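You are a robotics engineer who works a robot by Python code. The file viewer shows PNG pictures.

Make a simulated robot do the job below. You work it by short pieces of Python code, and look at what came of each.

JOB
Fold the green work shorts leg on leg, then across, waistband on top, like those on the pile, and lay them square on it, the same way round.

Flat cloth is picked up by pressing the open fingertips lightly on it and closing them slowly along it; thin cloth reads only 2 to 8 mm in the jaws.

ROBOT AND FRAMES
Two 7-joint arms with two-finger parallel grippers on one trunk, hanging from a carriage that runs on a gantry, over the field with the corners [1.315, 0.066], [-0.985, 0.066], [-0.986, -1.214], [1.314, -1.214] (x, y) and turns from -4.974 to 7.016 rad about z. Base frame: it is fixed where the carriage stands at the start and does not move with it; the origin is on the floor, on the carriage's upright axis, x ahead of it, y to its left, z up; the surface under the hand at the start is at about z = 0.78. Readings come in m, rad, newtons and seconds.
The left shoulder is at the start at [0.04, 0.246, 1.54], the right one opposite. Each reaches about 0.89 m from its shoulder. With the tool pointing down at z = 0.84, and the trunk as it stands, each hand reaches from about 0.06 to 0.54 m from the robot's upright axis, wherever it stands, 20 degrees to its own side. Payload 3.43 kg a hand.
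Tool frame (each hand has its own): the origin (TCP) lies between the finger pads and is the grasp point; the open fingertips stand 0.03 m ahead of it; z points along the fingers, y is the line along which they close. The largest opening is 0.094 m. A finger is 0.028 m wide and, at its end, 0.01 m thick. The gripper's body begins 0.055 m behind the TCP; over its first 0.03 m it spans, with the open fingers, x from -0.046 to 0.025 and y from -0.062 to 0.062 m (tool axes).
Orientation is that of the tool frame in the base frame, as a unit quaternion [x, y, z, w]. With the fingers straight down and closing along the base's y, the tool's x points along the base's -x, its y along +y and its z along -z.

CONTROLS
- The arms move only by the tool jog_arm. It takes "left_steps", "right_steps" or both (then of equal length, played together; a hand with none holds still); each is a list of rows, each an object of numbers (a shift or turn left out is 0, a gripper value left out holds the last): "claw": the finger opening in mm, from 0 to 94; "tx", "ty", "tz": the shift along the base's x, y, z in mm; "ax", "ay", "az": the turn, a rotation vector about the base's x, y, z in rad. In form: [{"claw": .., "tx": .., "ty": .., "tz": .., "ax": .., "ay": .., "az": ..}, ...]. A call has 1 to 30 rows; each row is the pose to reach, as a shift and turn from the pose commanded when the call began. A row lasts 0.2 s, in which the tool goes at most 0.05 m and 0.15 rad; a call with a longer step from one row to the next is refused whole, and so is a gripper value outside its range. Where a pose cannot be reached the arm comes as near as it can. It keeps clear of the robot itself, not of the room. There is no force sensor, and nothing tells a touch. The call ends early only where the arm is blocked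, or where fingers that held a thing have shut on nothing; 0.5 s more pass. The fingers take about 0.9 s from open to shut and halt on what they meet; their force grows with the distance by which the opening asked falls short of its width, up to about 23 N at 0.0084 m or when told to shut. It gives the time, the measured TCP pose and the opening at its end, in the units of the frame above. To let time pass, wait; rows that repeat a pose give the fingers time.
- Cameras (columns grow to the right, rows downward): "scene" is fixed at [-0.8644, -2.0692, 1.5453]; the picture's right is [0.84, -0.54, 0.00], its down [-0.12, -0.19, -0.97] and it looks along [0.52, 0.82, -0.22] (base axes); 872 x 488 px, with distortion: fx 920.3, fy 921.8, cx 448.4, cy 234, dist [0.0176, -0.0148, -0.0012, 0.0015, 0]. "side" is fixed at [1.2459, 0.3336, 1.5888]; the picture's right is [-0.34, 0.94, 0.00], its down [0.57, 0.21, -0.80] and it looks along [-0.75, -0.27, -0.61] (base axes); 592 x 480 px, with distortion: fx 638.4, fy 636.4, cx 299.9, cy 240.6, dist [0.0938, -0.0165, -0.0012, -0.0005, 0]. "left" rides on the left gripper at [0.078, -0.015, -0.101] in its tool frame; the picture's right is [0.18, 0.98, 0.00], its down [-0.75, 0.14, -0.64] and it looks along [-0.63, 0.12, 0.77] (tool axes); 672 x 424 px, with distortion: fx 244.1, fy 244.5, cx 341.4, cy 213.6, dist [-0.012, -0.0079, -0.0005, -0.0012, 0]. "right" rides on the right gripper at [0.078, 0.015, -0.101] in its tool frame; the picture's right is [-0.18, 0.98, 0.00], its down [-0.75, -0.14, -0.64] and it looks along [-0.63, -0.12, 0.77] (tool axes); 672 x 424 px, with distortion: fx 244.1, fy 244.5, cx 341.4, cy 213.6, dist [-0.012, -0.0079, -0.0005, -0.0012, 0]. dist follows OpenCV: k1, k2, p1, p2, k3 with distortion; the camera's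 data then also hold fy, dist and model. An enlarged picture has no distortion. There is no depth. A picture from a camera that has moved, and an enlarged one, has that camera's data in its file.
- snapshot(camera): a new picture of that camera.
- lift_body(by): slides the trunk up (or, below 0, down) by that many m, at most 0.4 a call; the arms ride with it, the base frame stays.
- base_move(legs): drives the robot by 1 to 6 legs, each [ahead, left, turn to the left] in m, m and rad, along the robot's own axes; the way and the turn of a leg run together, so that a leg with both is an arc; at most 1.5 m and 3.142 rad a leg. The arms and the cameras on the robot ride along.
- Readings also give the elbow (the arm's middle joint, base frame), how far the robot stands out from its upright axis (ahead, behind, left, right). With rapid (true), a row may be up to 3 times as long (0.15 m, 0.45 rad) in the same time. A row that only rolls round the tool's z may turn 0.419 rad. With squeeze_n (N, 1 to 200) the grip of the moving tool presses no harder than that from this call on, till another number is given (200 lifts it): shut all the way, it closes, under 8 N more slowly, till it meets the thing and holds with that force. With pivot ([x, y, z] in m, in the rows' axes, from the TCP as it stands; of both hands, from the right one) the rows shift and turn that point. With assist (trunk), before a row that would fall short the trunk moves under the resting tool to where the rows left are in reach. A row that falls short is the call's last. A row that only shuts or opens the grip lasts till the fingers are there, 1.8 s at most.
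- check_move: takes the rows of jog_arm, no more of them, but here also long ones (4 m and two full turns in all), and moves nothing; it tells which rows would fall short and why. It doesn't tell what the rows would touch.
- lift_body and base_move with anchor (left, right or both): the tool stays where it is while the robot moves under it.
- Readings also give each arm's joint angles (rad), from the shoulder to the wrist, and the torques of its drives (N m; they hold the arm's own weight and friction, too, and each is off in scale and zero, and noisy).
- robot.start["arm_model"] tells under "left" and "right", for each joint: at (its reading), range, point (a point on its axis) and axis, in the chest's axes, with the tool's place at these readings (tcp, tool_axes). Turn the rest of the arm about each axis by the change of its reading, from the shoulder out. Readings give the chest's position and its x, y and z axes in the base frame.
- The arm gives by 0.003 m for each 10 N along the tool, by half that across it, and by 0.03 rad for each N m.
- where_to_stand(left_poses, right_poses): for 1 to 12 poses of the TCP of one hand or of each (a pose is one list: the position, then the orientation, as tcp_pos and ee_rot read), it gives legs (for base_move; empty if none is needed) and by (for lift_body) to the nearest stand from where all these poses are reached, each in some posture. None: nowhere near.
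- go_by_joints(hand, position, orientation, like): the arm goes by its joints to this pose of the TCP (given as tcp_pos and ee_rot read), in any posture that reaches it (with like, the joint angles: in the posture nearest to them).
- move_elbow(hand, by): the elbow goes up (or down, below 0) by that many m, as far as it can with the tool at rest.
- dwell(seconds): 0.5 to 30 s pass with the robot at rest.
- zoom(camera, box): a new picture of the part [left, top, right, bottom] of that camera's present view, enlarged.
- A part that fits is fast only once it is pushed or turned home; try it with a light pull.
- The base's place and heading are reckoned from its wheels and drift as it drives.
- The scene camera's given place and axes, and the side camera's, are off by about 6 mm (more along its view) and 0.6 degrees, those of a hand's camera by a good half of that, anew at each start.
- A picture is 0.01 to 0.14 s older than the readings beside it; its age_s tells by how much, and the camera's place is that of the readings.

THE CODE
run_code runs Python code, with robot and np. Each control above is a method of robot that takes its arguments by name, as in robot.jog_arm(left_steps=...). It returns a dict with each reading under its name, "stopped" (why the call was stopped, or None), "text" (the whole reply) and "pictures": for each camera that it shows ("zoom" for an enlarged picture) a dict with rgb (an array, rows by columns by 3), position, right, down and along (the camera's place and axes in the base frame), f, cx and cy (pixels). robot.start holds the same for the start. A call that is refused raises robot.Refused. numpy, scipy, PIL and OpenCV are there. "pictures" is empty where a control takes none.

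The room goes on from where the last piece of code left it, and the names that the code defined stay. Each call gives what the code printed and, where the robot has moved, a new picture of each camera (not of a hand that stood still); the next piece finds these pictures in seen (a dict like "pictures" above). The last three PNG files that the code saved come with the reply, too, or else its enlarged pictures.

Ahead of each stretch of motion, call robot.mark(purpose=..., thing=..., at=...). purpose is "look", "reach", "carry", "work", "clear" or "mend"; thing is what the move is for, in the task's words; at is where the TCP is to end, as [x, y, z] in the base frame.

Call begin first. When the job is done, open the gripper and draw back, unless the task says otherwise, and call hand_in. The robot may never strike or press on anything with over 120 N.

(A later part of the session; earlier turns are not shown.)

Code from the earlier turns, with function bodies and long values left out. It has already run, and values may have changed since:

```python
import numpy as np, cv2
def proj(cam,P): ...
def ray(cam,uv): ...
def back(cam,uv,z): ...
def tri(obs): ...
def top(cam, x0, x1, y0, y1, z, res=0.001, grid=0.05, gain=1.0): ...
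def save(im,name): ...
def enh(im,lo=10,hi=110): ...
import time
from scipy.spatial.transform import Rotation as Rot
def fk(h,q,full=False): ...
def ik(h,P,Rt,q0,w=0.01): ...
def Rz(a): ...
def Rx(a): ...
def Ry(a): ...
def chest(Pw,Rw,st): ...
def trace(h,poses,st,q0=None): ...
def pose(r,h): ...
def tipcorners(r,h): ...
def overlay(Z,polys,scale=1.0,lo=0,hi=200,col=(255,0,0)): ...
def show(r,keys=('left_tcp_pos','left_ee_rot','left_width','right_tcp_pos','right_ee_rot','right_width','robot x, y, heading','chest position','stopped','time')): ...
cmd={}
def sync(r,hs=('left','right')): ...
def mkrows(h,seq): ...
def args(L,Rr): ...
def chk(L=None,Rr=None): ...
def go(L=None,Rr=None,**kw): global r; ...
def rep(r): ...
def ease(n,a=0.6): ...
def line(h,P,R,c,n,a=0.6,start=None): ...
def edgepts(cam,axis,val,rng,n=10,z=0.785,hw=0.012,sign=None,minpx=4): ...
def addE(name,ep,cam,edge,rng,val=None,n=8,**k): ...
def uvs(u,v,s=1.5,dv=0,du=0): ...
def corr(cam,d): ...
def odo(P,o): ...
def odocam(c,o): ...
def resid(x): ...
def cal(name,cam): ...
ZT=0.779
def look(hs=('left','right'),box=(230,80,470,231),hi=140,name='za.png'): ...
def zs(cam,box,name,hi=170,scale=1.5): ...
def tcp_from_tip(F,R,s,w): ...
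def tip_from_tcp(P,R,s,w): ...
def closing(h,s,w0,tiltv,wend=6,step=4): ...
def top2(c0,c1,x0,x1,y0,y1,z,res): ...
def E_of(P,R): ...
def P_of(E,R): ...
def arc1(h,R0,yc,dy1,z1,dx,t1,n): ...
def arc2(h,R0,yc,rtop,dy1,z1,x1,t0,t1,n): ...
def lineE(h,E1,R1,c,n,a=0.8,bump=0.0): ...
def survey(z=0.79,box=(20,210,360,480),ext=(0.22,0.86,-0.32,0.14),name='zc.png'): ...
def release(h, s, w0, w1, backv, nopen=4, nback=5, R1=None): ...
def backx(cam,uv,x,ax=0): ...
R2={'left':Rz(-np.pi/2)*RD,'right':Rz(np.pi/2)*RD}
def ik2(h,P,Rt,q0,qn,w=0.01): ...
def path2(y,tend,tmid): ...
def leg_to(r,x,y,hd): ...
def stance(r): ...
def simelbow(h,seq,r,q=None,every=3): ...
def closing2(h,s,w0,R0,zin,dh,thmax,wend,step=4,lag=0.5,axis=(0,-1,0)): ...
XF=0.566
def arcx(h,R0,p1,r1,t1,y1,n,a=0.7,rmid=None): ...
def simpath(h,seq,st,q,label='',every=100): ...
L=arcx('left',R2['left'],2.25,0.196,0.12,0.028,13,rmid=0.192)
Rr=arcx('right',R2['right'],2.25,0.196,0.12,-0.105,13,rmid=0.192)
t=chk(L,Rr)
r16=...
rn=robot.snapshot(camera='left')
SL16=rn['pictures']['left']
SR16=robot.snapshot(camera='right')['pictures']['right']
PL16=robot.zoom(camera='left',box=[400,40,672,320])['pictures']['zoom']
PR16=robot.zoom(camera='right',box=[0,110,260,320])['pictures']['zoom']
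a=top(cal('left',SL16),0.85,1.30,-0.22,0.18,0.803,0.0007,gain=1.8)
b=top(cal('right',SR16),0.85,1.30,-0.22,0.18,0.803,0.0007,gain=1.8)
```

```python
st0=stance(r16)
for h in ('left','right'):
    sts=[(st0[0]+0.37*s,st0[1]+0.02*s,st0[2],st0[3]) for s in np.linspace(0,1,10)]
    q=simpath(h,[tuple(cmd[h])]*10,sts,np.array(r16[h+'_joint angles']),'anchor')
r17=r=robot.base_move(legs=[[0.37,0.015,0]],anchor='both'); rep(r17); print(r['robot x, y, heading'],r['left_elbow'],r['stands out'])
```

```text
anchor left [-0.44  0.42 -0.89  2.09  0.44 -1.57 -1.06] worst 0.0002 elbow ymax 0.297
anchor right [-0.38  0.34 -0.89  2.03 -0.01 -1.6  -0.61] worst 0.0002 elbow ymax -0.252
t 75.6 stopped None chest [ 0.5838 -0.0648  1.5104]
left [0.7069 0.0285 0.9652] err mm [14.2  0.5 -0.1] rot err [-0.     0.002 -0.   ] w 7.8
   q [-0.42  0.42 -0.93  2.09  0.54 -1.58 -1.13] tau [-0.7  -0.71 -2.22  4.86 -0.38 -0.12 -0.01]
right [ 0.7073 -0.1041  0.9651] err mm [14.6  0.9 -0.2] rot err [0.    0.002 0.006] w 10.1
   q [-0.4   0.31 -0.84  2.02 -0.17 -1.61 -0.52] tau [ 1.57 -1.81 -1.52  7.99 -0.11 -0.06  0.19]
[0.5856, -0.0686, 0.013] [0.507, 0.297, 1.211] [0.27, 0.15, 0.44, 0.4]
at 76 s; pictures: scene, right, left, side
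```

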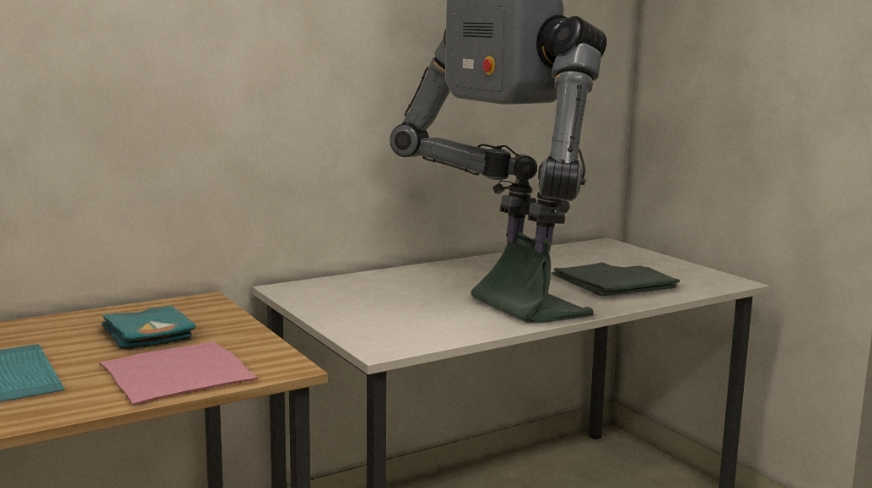

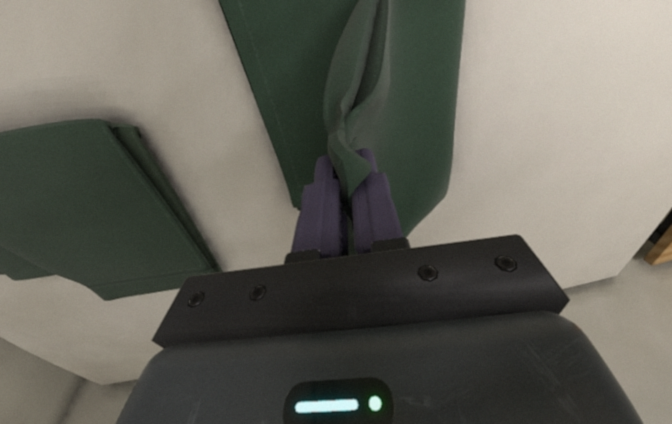

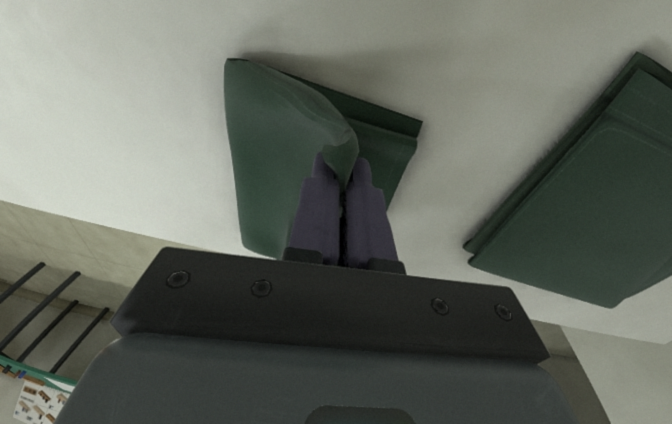

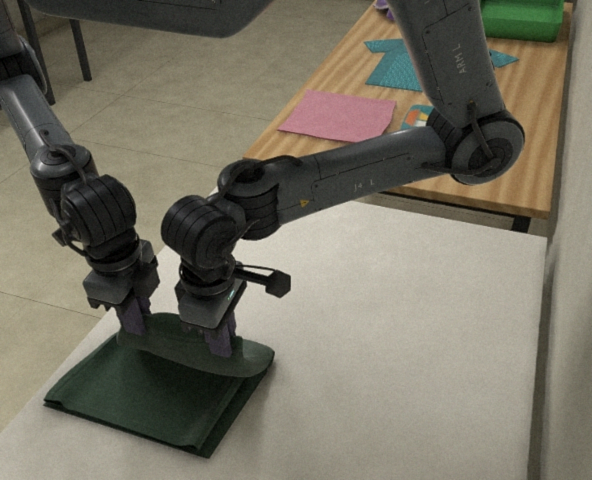

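```python
sync(r17)
L=arcx('left',R2['left'],2.97,0.224,0.8,0.026,10); Rr=arcx('right',R2['right'],2.97,0.224,0.8,-0.107,10)
print(E_of(*L[-1][:2]))
t=chk(L,Rr)
if 'every row' in t:
    r18=go(L,Rr)
    K18=look(box=(170,40,570,292),hi=130)
    Z18=zs('scene',[455,250,645,345],'zb.png',hi=140)
    Zs18=survey(z=0.795,box=(10,280,330,480),ext=(0.48,0.90,-0.32,0.12))
```

```text
[0.78671035 0.026      0.82124841]
right hand would fall short: row 8, 9, 10 (row 8: the arm would meet the robot's body; short by 0.009 m and 0.035 rad; another posture of the arm reaches the last pose; with assist the robot looks for a place from which the rows are in reach)
at 76 s; pictures: scene, side
```

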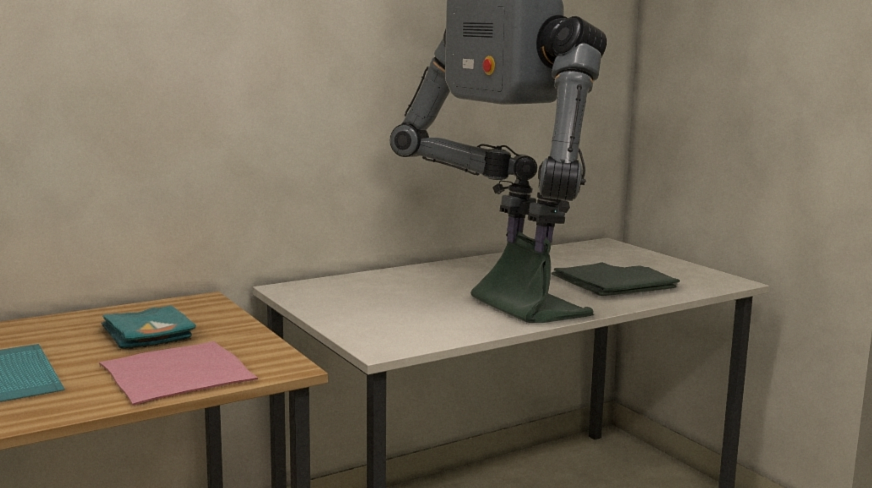

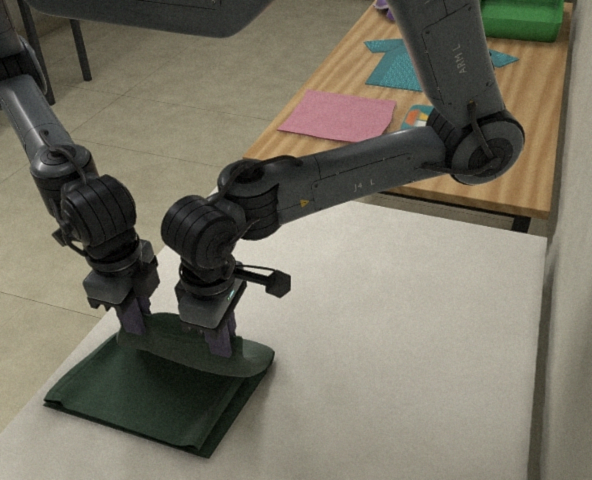

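```python
def leanseq(seq,ax):
    out=[]; n=len(seq)
    for (P,R,c),s in zip(seq,ease(n,0.7)):
        E=E_of(P,R); Rn=Rx(ax*s)*R; out.append((P_of(E,Rn),Rn,c))
    return out
def down(h,E1,t1,ax,n):
    P,R,_=cmd[h]; E0=E_of(P,R); seq=[]
    R1=Rx(ax)*Ry(t1)*R2[h]; rv=(R1*R.inv()).as_rotvec()
    d0=XF-E0[0]; z0=E0[2]-ZT-0.004; p0=np.arctan2(z0,d0); ra=np.hypot(z0,d0)
    d1=XF-E1[0]; z1=E1[2]-ZT-0.004; p1=np.arctan2(z1,d1); rb=np.hypot(z1,d1)
    for s in ease(n,0.7):
        p=p0+(p1-p0)*s; rr=ra+(rb-ra)*s; Rn=Rot.from_rotvec(rv*s)*R
        seq.append((P_of([XF-rr*np.cos(p),E0[1]+(E1[1]-E0[1])*s,ZT+0.004+rr*np.sin(p)],Rn),Rn,0))
    return seq
for t1,ax in ((0.8,0.12),(0.8,0.22),(0.65,0.0),(0.65,0.12),(0.5,0.0)):
    L=down('left',[0.802,0.026,0.805],t1,0,10); Rr=down('right',[0.802,-0.107,0.805],t1,ax,10)
    print(t1,ax,end=': '); chk(L,Rr); simpath('right',Rr,stance(r17),np.array(r17['right_joint angles']))
```

```text
0.8 0.12: right hand would fall short: row 7, 8, 9, 10 (row 7: the arm would meet the robot's body; short by 0.012 m and 0.035 rad; another posture of the arm reaches the last pose; with assist the robot looks for a place from which the rows are in reach)
 right [ 0.14 -0.25 -0.04  0.77 -0.2  -1.7  -1.22] worst 0.0002 elbow ymax -0.223
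0.8 0.22: right hand would fall short: row 7, 8, 9, 10 (row 7: the arm would meet the robot's body; short by 0.012 m and 0.052 rad; another posture of the arm reaches the last pose; with assist the robot looks for a place from which the rows are in reach)
 right [ 0.13 -0.26  0.04  0.78 -0.22 -1.7  -1.32] worst 0.0002 elbow ymax -0.219
0.65 0.0: right hand would fall short: row 8, 9, 10 (row 8: the arm would meet the robot's body; short by 0.004 m and 0.017 rad; another posture of the arm reaches the last pose; with assist the robot looks for a place from which the rows are in reach)
 right [ 0.02 -0.21 -0.22  0.98 -0.21 -1.67 -1.05] worst 0.0001 elbow ymax -0.232
0.65 0.12: right hand would fall short: row 7, 8, 9, 10 (row 7: the arm would meet the robot's body; short by 0.012 m and 0.035 rad; another posture of the arm reaches the last pose; with assist the robot looks for a place from which the rows are in reach)
 right [-0.01 -0.23 -0.1   1.01 -0.25 -1.66 -1.17] worst 0.0001 elbow ymax -0.229
0.5 0.0: every row is in reach
 right [-0.09 -0.15 -0.31  1.16 -0.24 -1.6  -0.98] worst 0.0001 elbow ymax -0.249
at 76 s; pictures: scene, side
```

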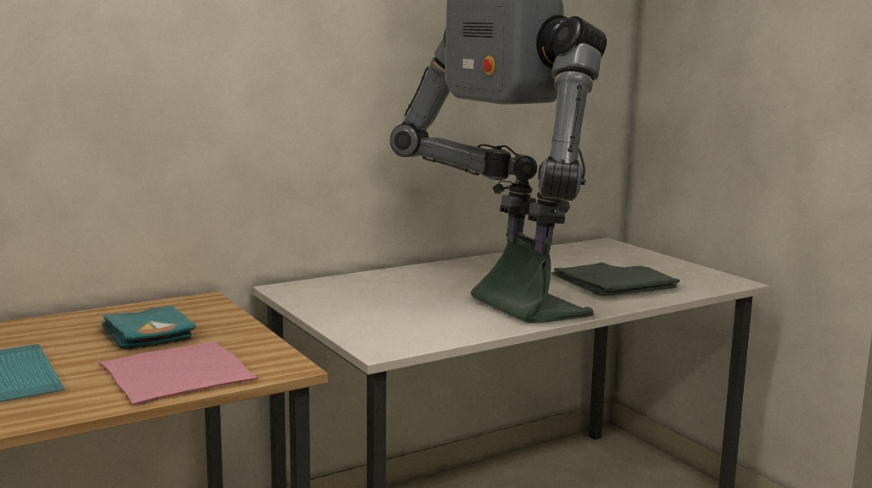

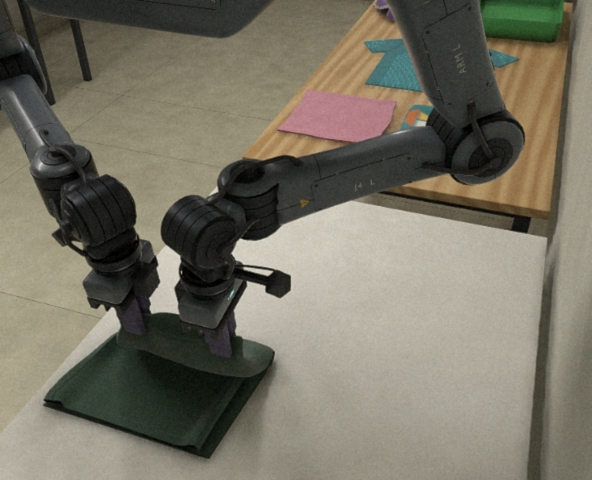

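```python
for t1,ax in ((0.8,-0.12),(0.8,-0.2),(0.7,-0.1),(0.7,-0.16),(0.6,-0.08)):
    L=down('left',[0.802,0.026,0.805],t1,ax*0.7,10); Rr=down('right',[0.802,-0.107,0.805],t1,ax,10)
    print(t1,ax,end=': '); chk(L,Rr); simpath('right',Rr,stance(r17),np.array(r17['right_joint angles'])); simpath('left',L,stance(r17),np.array(r17['left_joint angles']))
```

```text
0.8 -0.12: left hand would fall short: row 9, 10 (row 9: the arm would meet the robot's body; short by 0.006 m and 0.017 rad; another posture of the arm reaches the last pose; with assist the robot looks for a place from which the rows are in reach)
right hand would fall short: row 7, 8, 9, 10 (row 7: the arm would meet the robot's body; short by 0.006 m and 0.017 rad; another posture of the arm reaches the last pose; with assist the robot looks for a place from which the rows are in reach)
 right [ 0.2  -0.25 -0.22  0.66 -0.13 -1.7  -1.02] worst 0.0003 elbow ymax -0.218
 left [ 0.11 -0.21 -0.17  0.82  0.3  -1.75 -1.67] worst 0.0002 elbow ymax 0.279
0.8 -0.2: left hand would fall short: row 9, 10 (row 9: the arm would meet the robot's body; short by 0.01 m and 0.035 rad; another posture of the arm reaches the last pose; with assist the robot looks for a place from which the rows are in reach)
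right hand would fall short: row 8, 9, 10 (row 8: the arm would meet the robot's body; short by 0.021 m and 0.07 rad; the last pose is in reach with the trunk moved by -0.05 m; with assist the robot looks for a place from which the rows are in reach)
 right [ 0.24 -0.26 -0.27  0.59 -0.11 -1.7  -0.96] worst 0.0004 elbow ymax -0.214
 left [ 0.11 -0.21 -0.12  0.83  0.29 -1.75 -1.72] worst 0.0002 elbow ymax 0.279
0.7 -0.1: right hand would fall short: row 8, 9, 10 (row 8: the arm would meet the robot's body; short by 0.005 m and 0.017 rad; another posture of the arm reaches the last pose; with assist the robot looks for a place from which the rows are in reach)
 right [ 0.09 -0.22 -0.27  0.86 -0.16 -1.7  -0.99] worst 0.0002 elbow ymax -0.228
 left [ 0.02 -0.19 -0.22  0.98  0.32 -1.72 -1.65] worst 0.0002 elbow ymax 0.281
0.7 -0.16: right hand would fall short: row 9, 10 (row 9: the arm would meet the robot's body; short by 0.016 m and 0.052 rad; the last pose is in reach with the trunk moved by -0.05 m; with assist the robot looks for a place from which the rows are in reach)
 right [ 0.11 -0.22 -0.32  0.82 -0.15 -1.7  -0.94] worst 0.0002 elbow ymax -0.226
 left [ 0.02 -0.2  -0.18  0.99  0.31 -1.72 -1.7 ] worst 0.0002 elbow ymax 0.28
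0.6 -0.08: every row is in reach
 right [ 0.01 -0.18 -0.32  1.01 -0.19 -1.66 -0.96] worst 0.0001 elbow ymax -0.238
 left [-0.06 -0.17 -0.26  1.12  0.33 -1.68 -1.63] worst 0.0001 elbow ymax 0.283
at 76 s; pictures: scene, side
```

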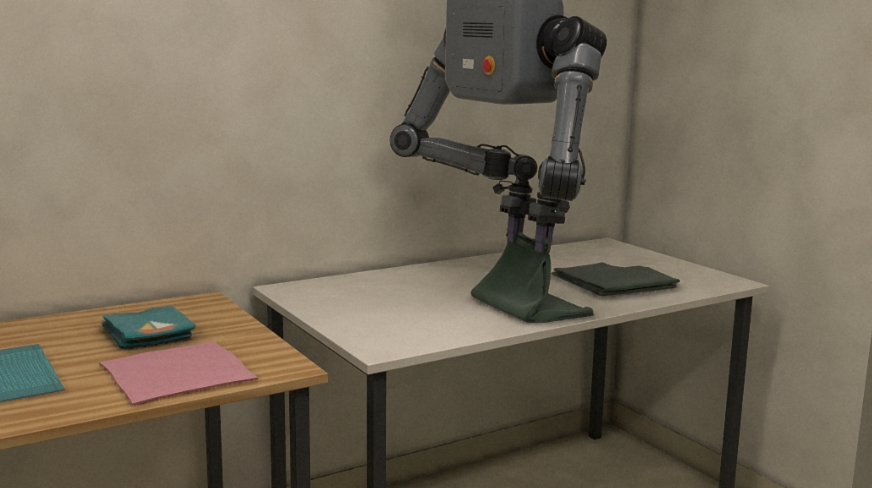

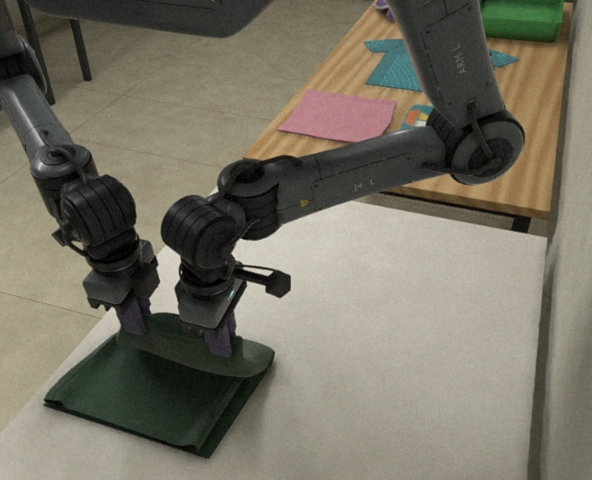

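```python
L=down('left',[0.787,0.026,0.819],0.6,-0.04,9); Rr=down('right',[0.787,-0.107,0.819],0.6,-0.07,9)
t=chk(L,Rr)
if 'every row' in t:
    r18=go(L,Rr)
    K18=look(box=(170,20,570,272),hi=130)
    Z18=zs('scene',[455,250,645,345],'zb.png',hi=140)
    Zs18=survey(z=0.795,box=(10,280,330,480),ext=(0.48,0.90,-0.32,0.12))
```

```text
every row is in reach
t 77.8 stopped None chest [ 0.5839 -0.0648  1.5104]
left [0.8039 0.0266 0.844 ] err mm [-0.  -0.4  0.3] rot err [-0.001 -0.003  0.002] w 7.6
   q [-0.12 -0.14 -0.31  1.23  0.33 -1.72 -1.59] tau [ 9.56 -8.76 -2.76  3.95 -0.27 -0.67  0.02]
right [ 0.8042 -0.1054  0.8437] err mm [ 0.3 -0.1  0. ] rot err [ 0.004  0.    -0.003] w 10.1
   q [-0.07 -0.18 -0.32  1.14 -0.21 -1.71 -0.96] tau [ 7.65 -7.03 -2.2   6.08 -0.37 -0.46  0.19]
["left joints allow a turn about the tool's z of: [2.967, -1.571]", "right joints allow a turn about the tool's z of: [1.222, -0.698]"]
at 78 s; pictures: scene, right, left, side, za.png, zb.png, zc.png
```

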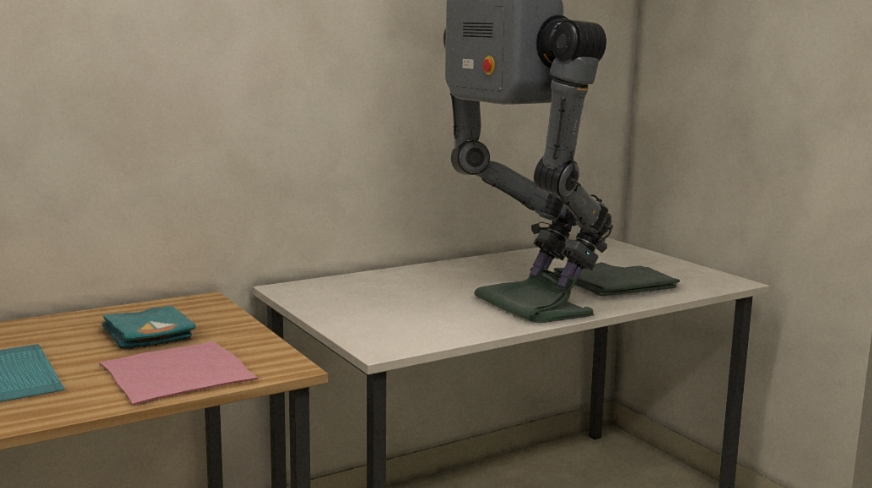

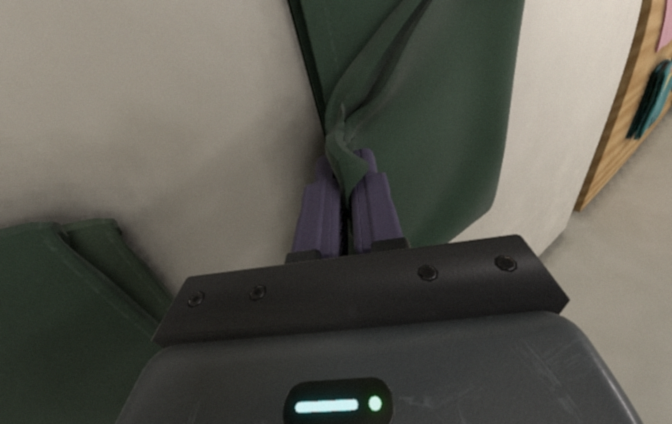

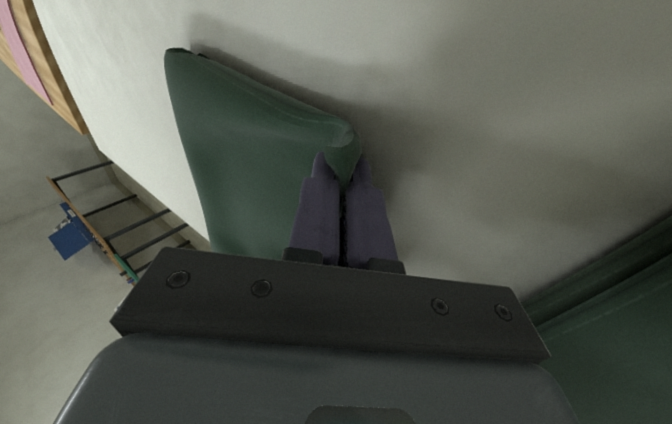

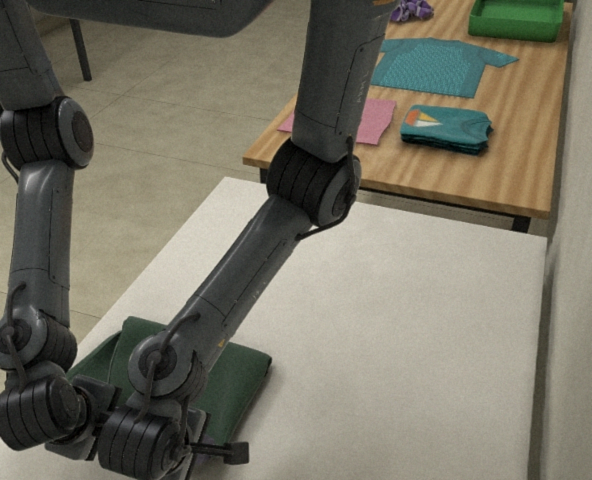

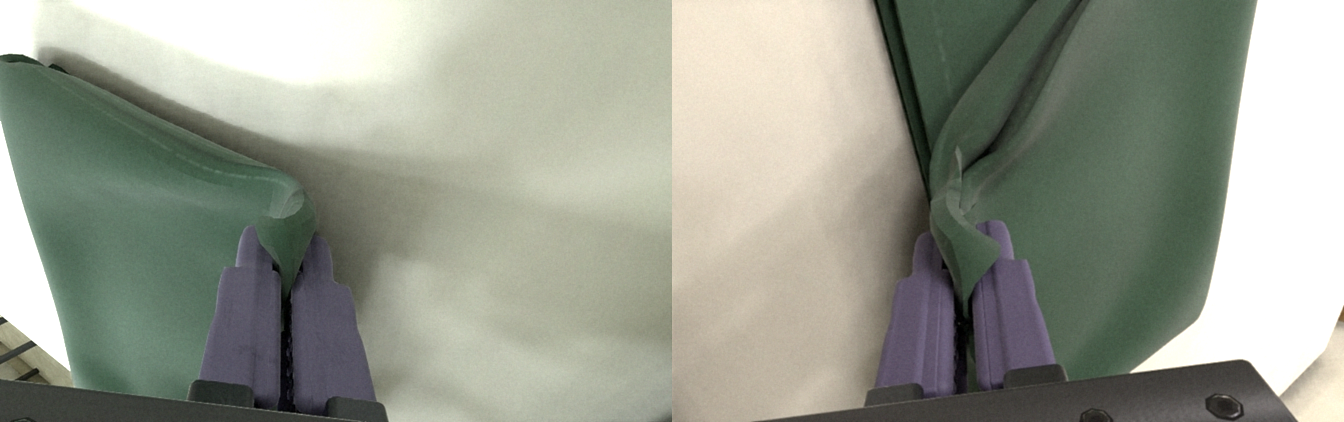

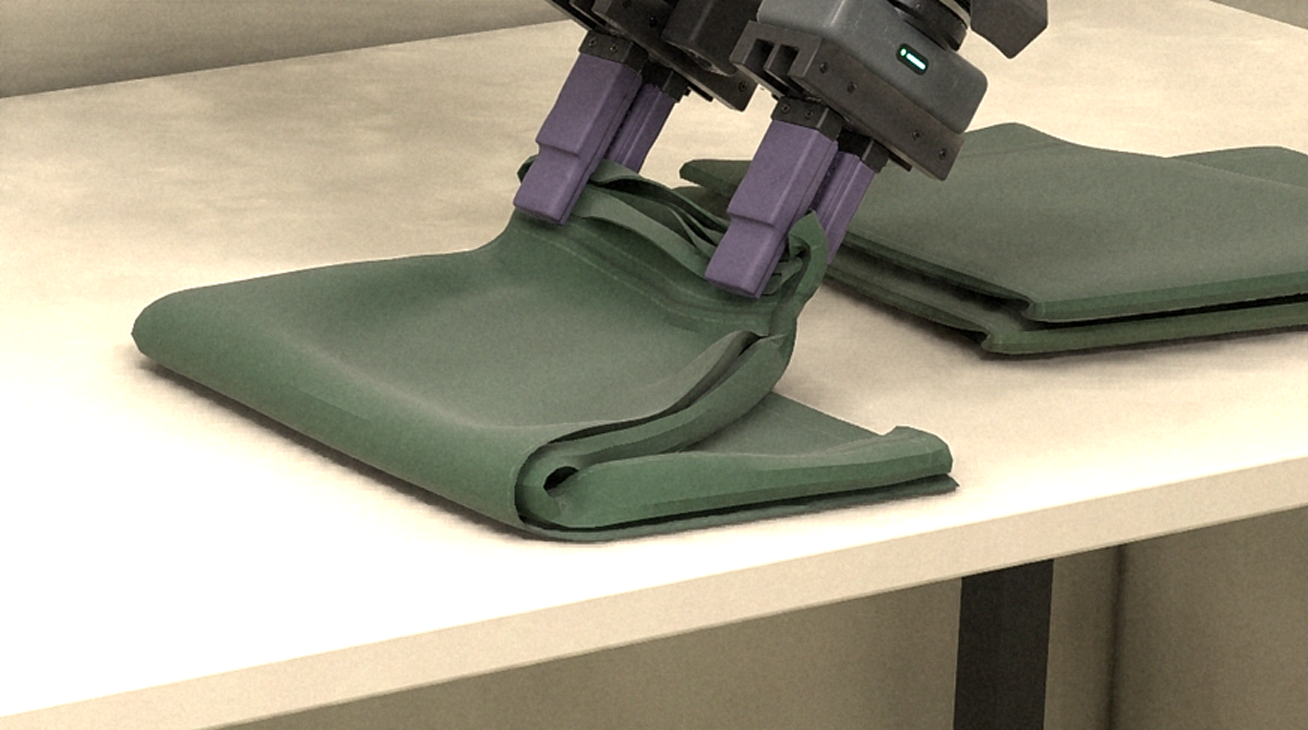

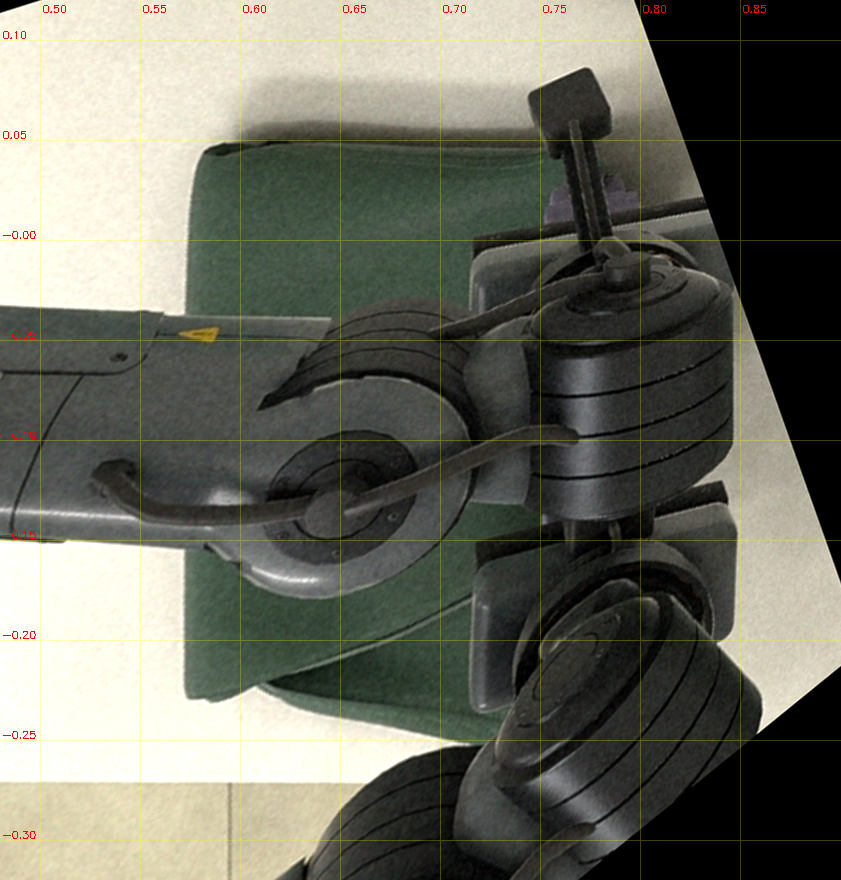

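```python
def layout(h,s,w0,ax,y):
    R1=Rx(ax)*Ry(0.6)*R2[h]
    A=lineE(h,[0.797,y,0.803],R1,0,3)
    keep=cmd[h]; cmd[h]=list(A[-1])
    B=release(h,s,w0,38,None,nopen=4,nback=0)
    cmd[h]=list(B[-1]); E0=E_of(*B[-1][:2]); C=[]
    n=9
    for t in ease(n,0.7):
        R=Rx(ax*(1-t))*Ry(0.6-0.55*t)*R2[h]
        a=t*np.pi/2
        E=E0+[0.075*np.sin(min(a*1.25,np.pi/2)),0,0.075*(1-np.cos(a))**1.5]
        C.append((P_of(E,R),R,38))
    cmd[h]=keep
    return A,B,C
AL,BL,CL=layout('left',1,7.6,-0.04,0.026); AR,BR,CR=layout('right',-1,10.1,-0.07,-0.107)
print(np.round([E_of(*c[:2]) for c in CL],3))
t=chk(AL+BL+CL,AR+BR+CR)
if 'every row' in t:
    go(AL,AR)
    robot.mark(purpose='clear',thing='waistband of the green work shorts',at=[float(v) for v in CL[-1][0]])
    r19=go(BL+CL,BR+CR)
    K19=look(box=(0,0,672,300),hi=130)
    Z19=zs('scene',[455,250,645,345],'zb.png',hi=140)
```

```text
[[0.793 0.026 0.812]
 [0.807 0.026 0.812]
 [0.824 0.026 0.814]
 [0.84  0.026 0.819]
 [0.852 0.026 0.829]
 [0.858 0.026 0.844]
 [0.859 0.026 0.861]
 [0.859 0.026 0.877]
 [0.859 0.026 0.887]]
every row is in reach
t 79.1 stopped None chest [ 0.584  -0.0648  1.5104]
left [0.8135 0.0271 0.828 ] err mm [-0.4  0.1  0.3] rot err [ 0.001 -0.004  0.002] w 7.6
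   q [-0.07 -0.16 -0.28  1.13  0.31 -1.67 -1.6 ] tau [10.35 -8.19 -2.55  3.08 -0.37 -0.63 -0.02]
right [ 0.8139 -0.1058  0.8279] err mm [-0.  -0.5  0.2] rot err [ 0.001  0.    -0.002] w 10.1
   q [-0.01 -0.18 -0.31  1.02 -0.2  -1.66 -0.96] tau [ 8.44 -7.22 -1.83  5.94 -0.36 -0.59  0.14]
["left joints allow a turn about the tool's z of: [3.316, -0.524]", "right joints allow a turn about the tool's z of: [0.0, -3.316]"]
t 82.8 stopped None chest [ 0.584  -0.0648  1.5104]
left [0.8615 0.0262 0.9166] err mm [ 0.5 -0.1  0.1] rot err [-0.    -0.002 -0.   ] w 37.8
   q [-0.24  0.1  -0.6   1.72  0.43 -1.5  -1.41] tau [ 6.28 -6.03 -1.67  4.61 -0.45 -0.11 -0.07]
right [ 0.8618 -0.1064  0.9158] err mm [-0.2  0.  -0. ] rot err [-0.001 -0.001  0.003] w 38.1
   q [-0.18  0.1  -0.61  1.67 -0.16 -1.51 -0.78] tau [ 6.56 -4.49 -0.37  7.49 -0.01 -0.04  0.15]
["left joints allow a turn about the tool's z of: [4.538, -1.92]", "right joints allow a turn about the tool's z of: [3.142, -4.712]"]
at 83 s; pictures: scene, right, left, side, za.png, zb.png
```

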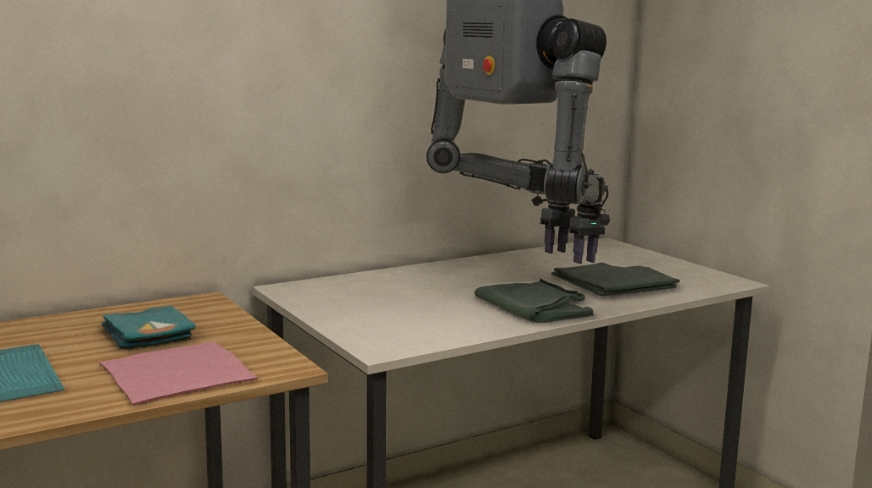

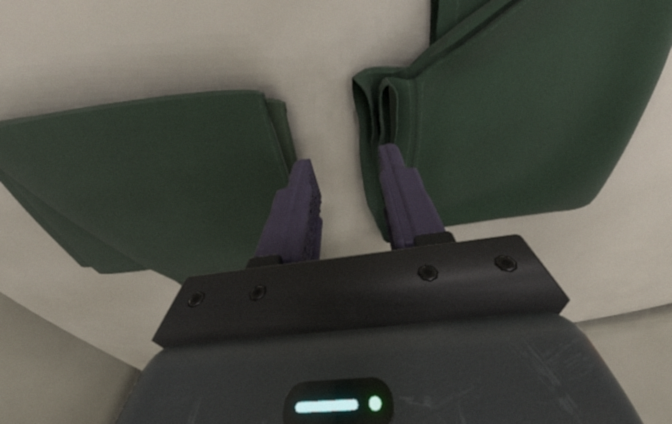

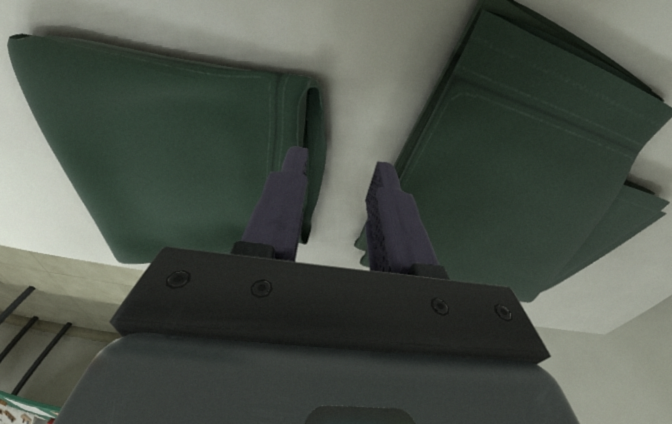

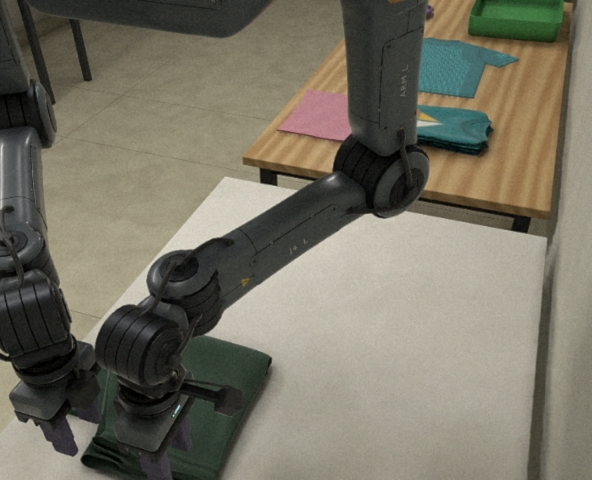

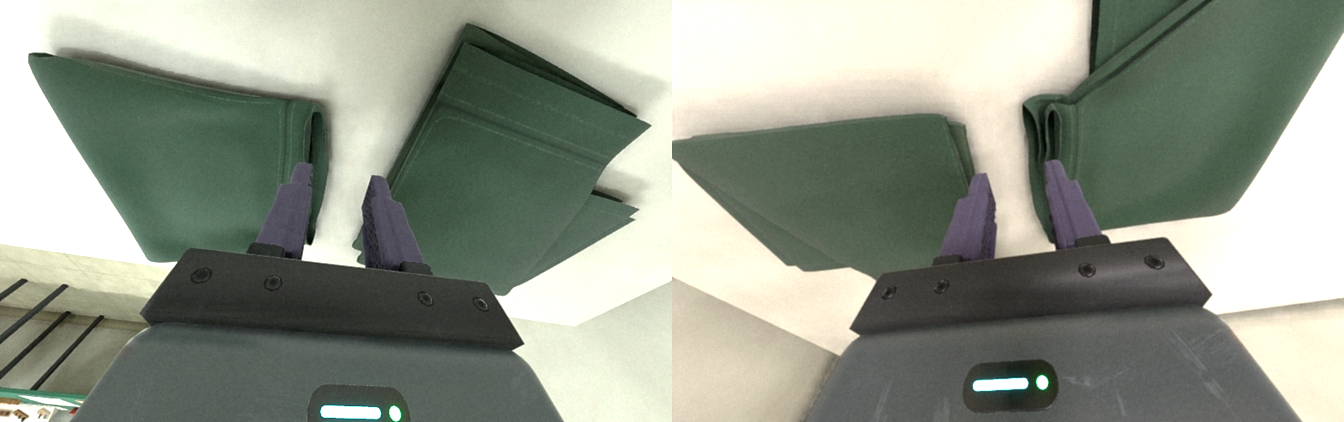

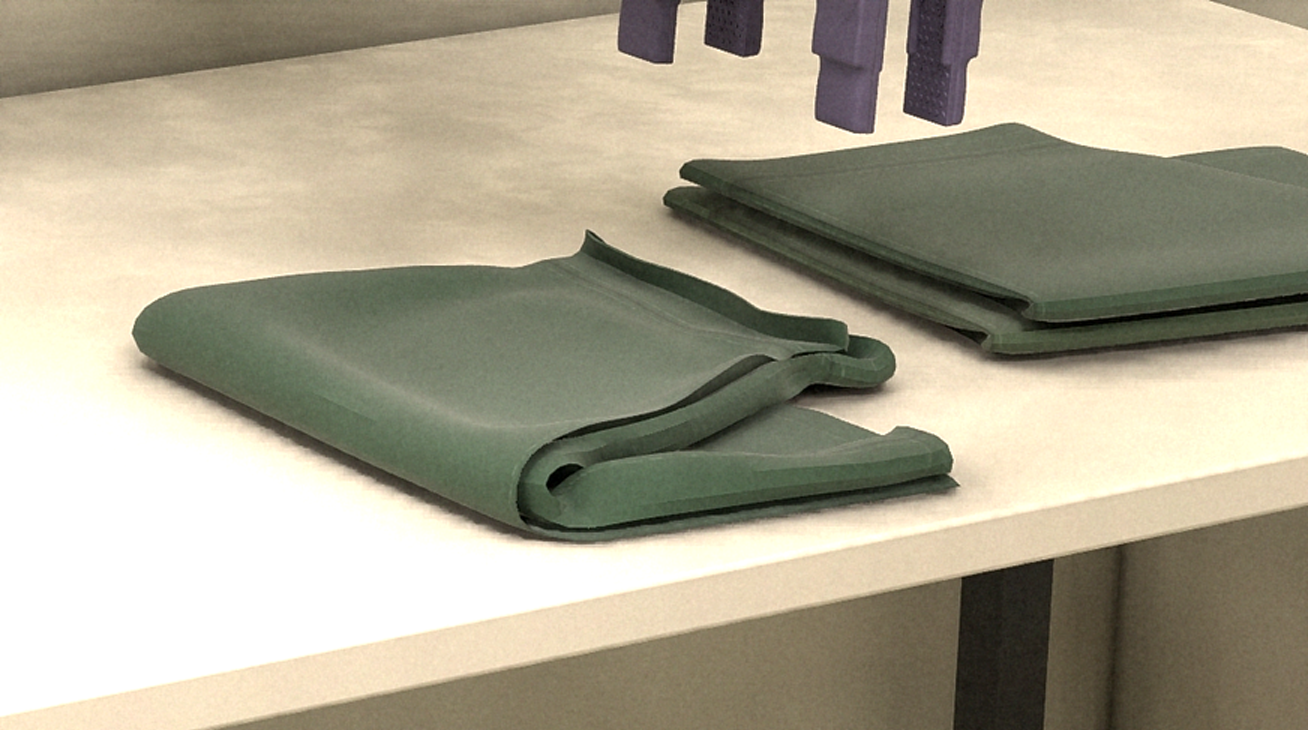

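```python
S19=dict(seen)
A19=robot.zoom(camera='left',box=[230,50,400,157])['pictures']['zoom']
B19=robot.zoom(camera='right',box=[310,40,480,147])['pictures']['zoom']
save(np.hstack([enh(A19['rgb'],0,100),enh(B19['rgb'],0,100)]),'za.png')
Z19b=zs('scene',[525,270,600,312],'zb.png',hi=110)
a=top(cal('left',S19['left']),0.54,0.90,-0.30,0.10,0.80,0.0006,gain=1.8); b=top(cal('right',S19['right']),0.54,0.90,-0.30,0.10,0.80,0.0006,gain=1.8)
save(np.hstack([a,b]),'zc.png')
```

```text
at 83 s; pictures: za.png, zb.png, zc.png
```

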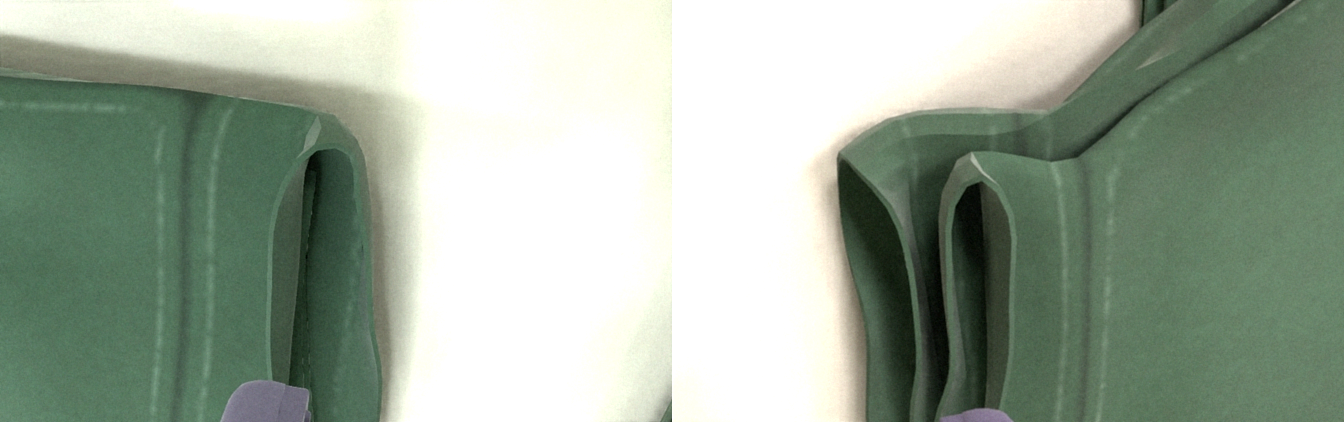

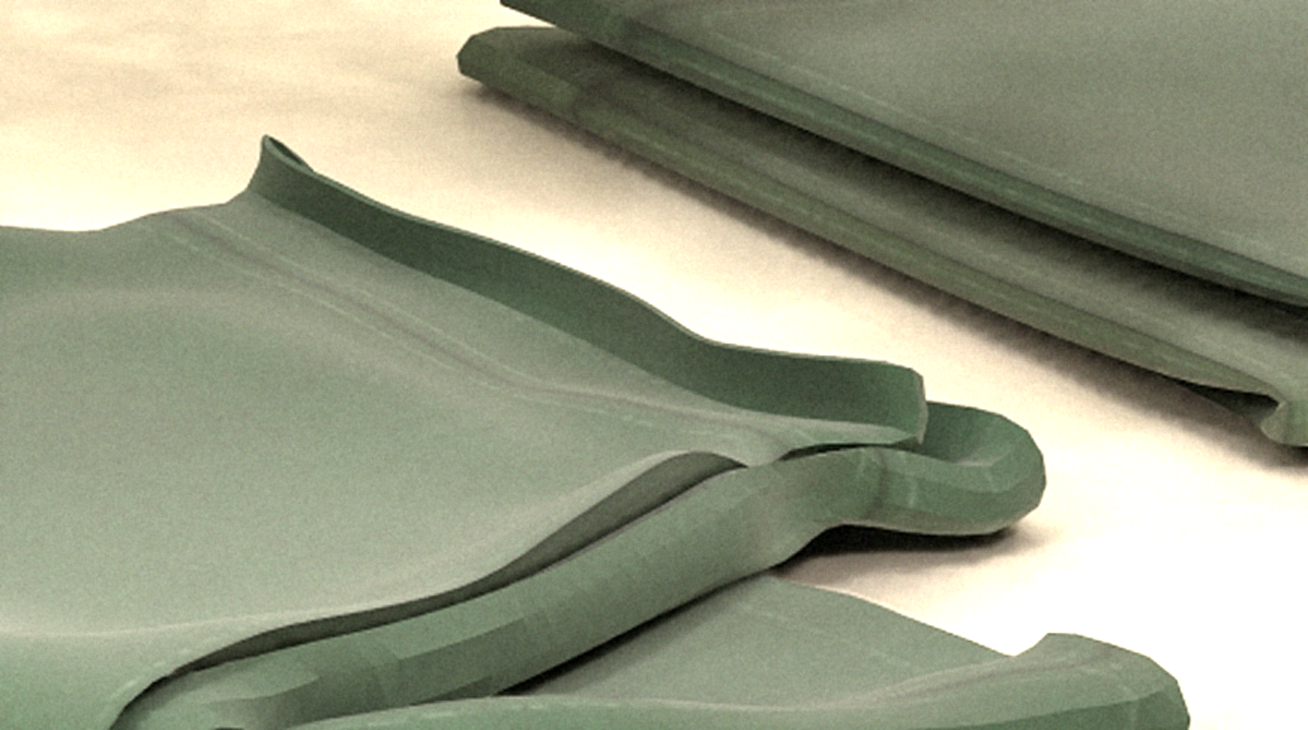

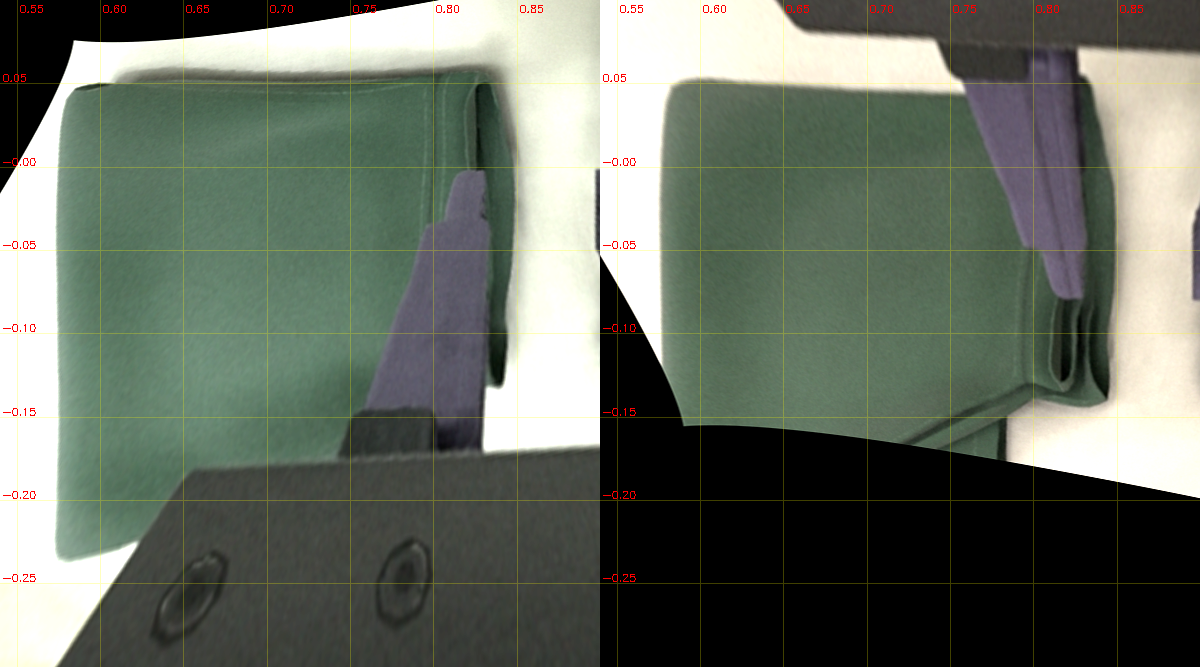

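```python
robot.mark(purpose='reach',thing='cross fold of the folded green work shorts',at=[0.585,-0.005,0.82])
lg=leg_to(r19,0.25,-0.088,0.013); print(lg)
r20=r=robot.base_move(legs=[lg]); sync(r); rep(r); print(r['robot x, y, heading'],r['stands out'])
Zs20=survey(z=0.80,box=(10,280,330,480),ext=(0.52,0.92,-0.32,0.12))
K20=look(box=(0,0,672,300),hi=130)
Z20=zs('scene',[465,270,605,335],'zb.png',hi=140)
```

```text
[-0.33582383509580244, -0.015035683607581635, 0.0]
t 85.3 stopped None chest [ 0.2485 -0.0831  1.5104]
left [0.5267 0.0056 0.9163] err mm [0. 0. 0.] rot err [0. 0. 0.] w 37.8
   q [-0.24  0.1  -0.6   1.72  0.43 -1.5  -1.41] tau [ 6.29 -6.15 -1.68  4.58 -0.37 -0.11  0.  ]
right [ 0.5264 -0.1272  0.9155] err mm [0. 0. 0.] rot err [0. 0. 0.] w 38.1
   q [-0.18  0.1  -0.61  1.67 -0.16 -1.51 -0.78] tau [ 5.98 -4.56 -0.41  7.62 -0.08 -0.1   0.16]
[0.2487, -0.0812, 0.009] [0.34, 0.09, 0.33, 0.33]
at 85 s; pictures: scene, right, left, side, zc.png, za.png, zb.png
```

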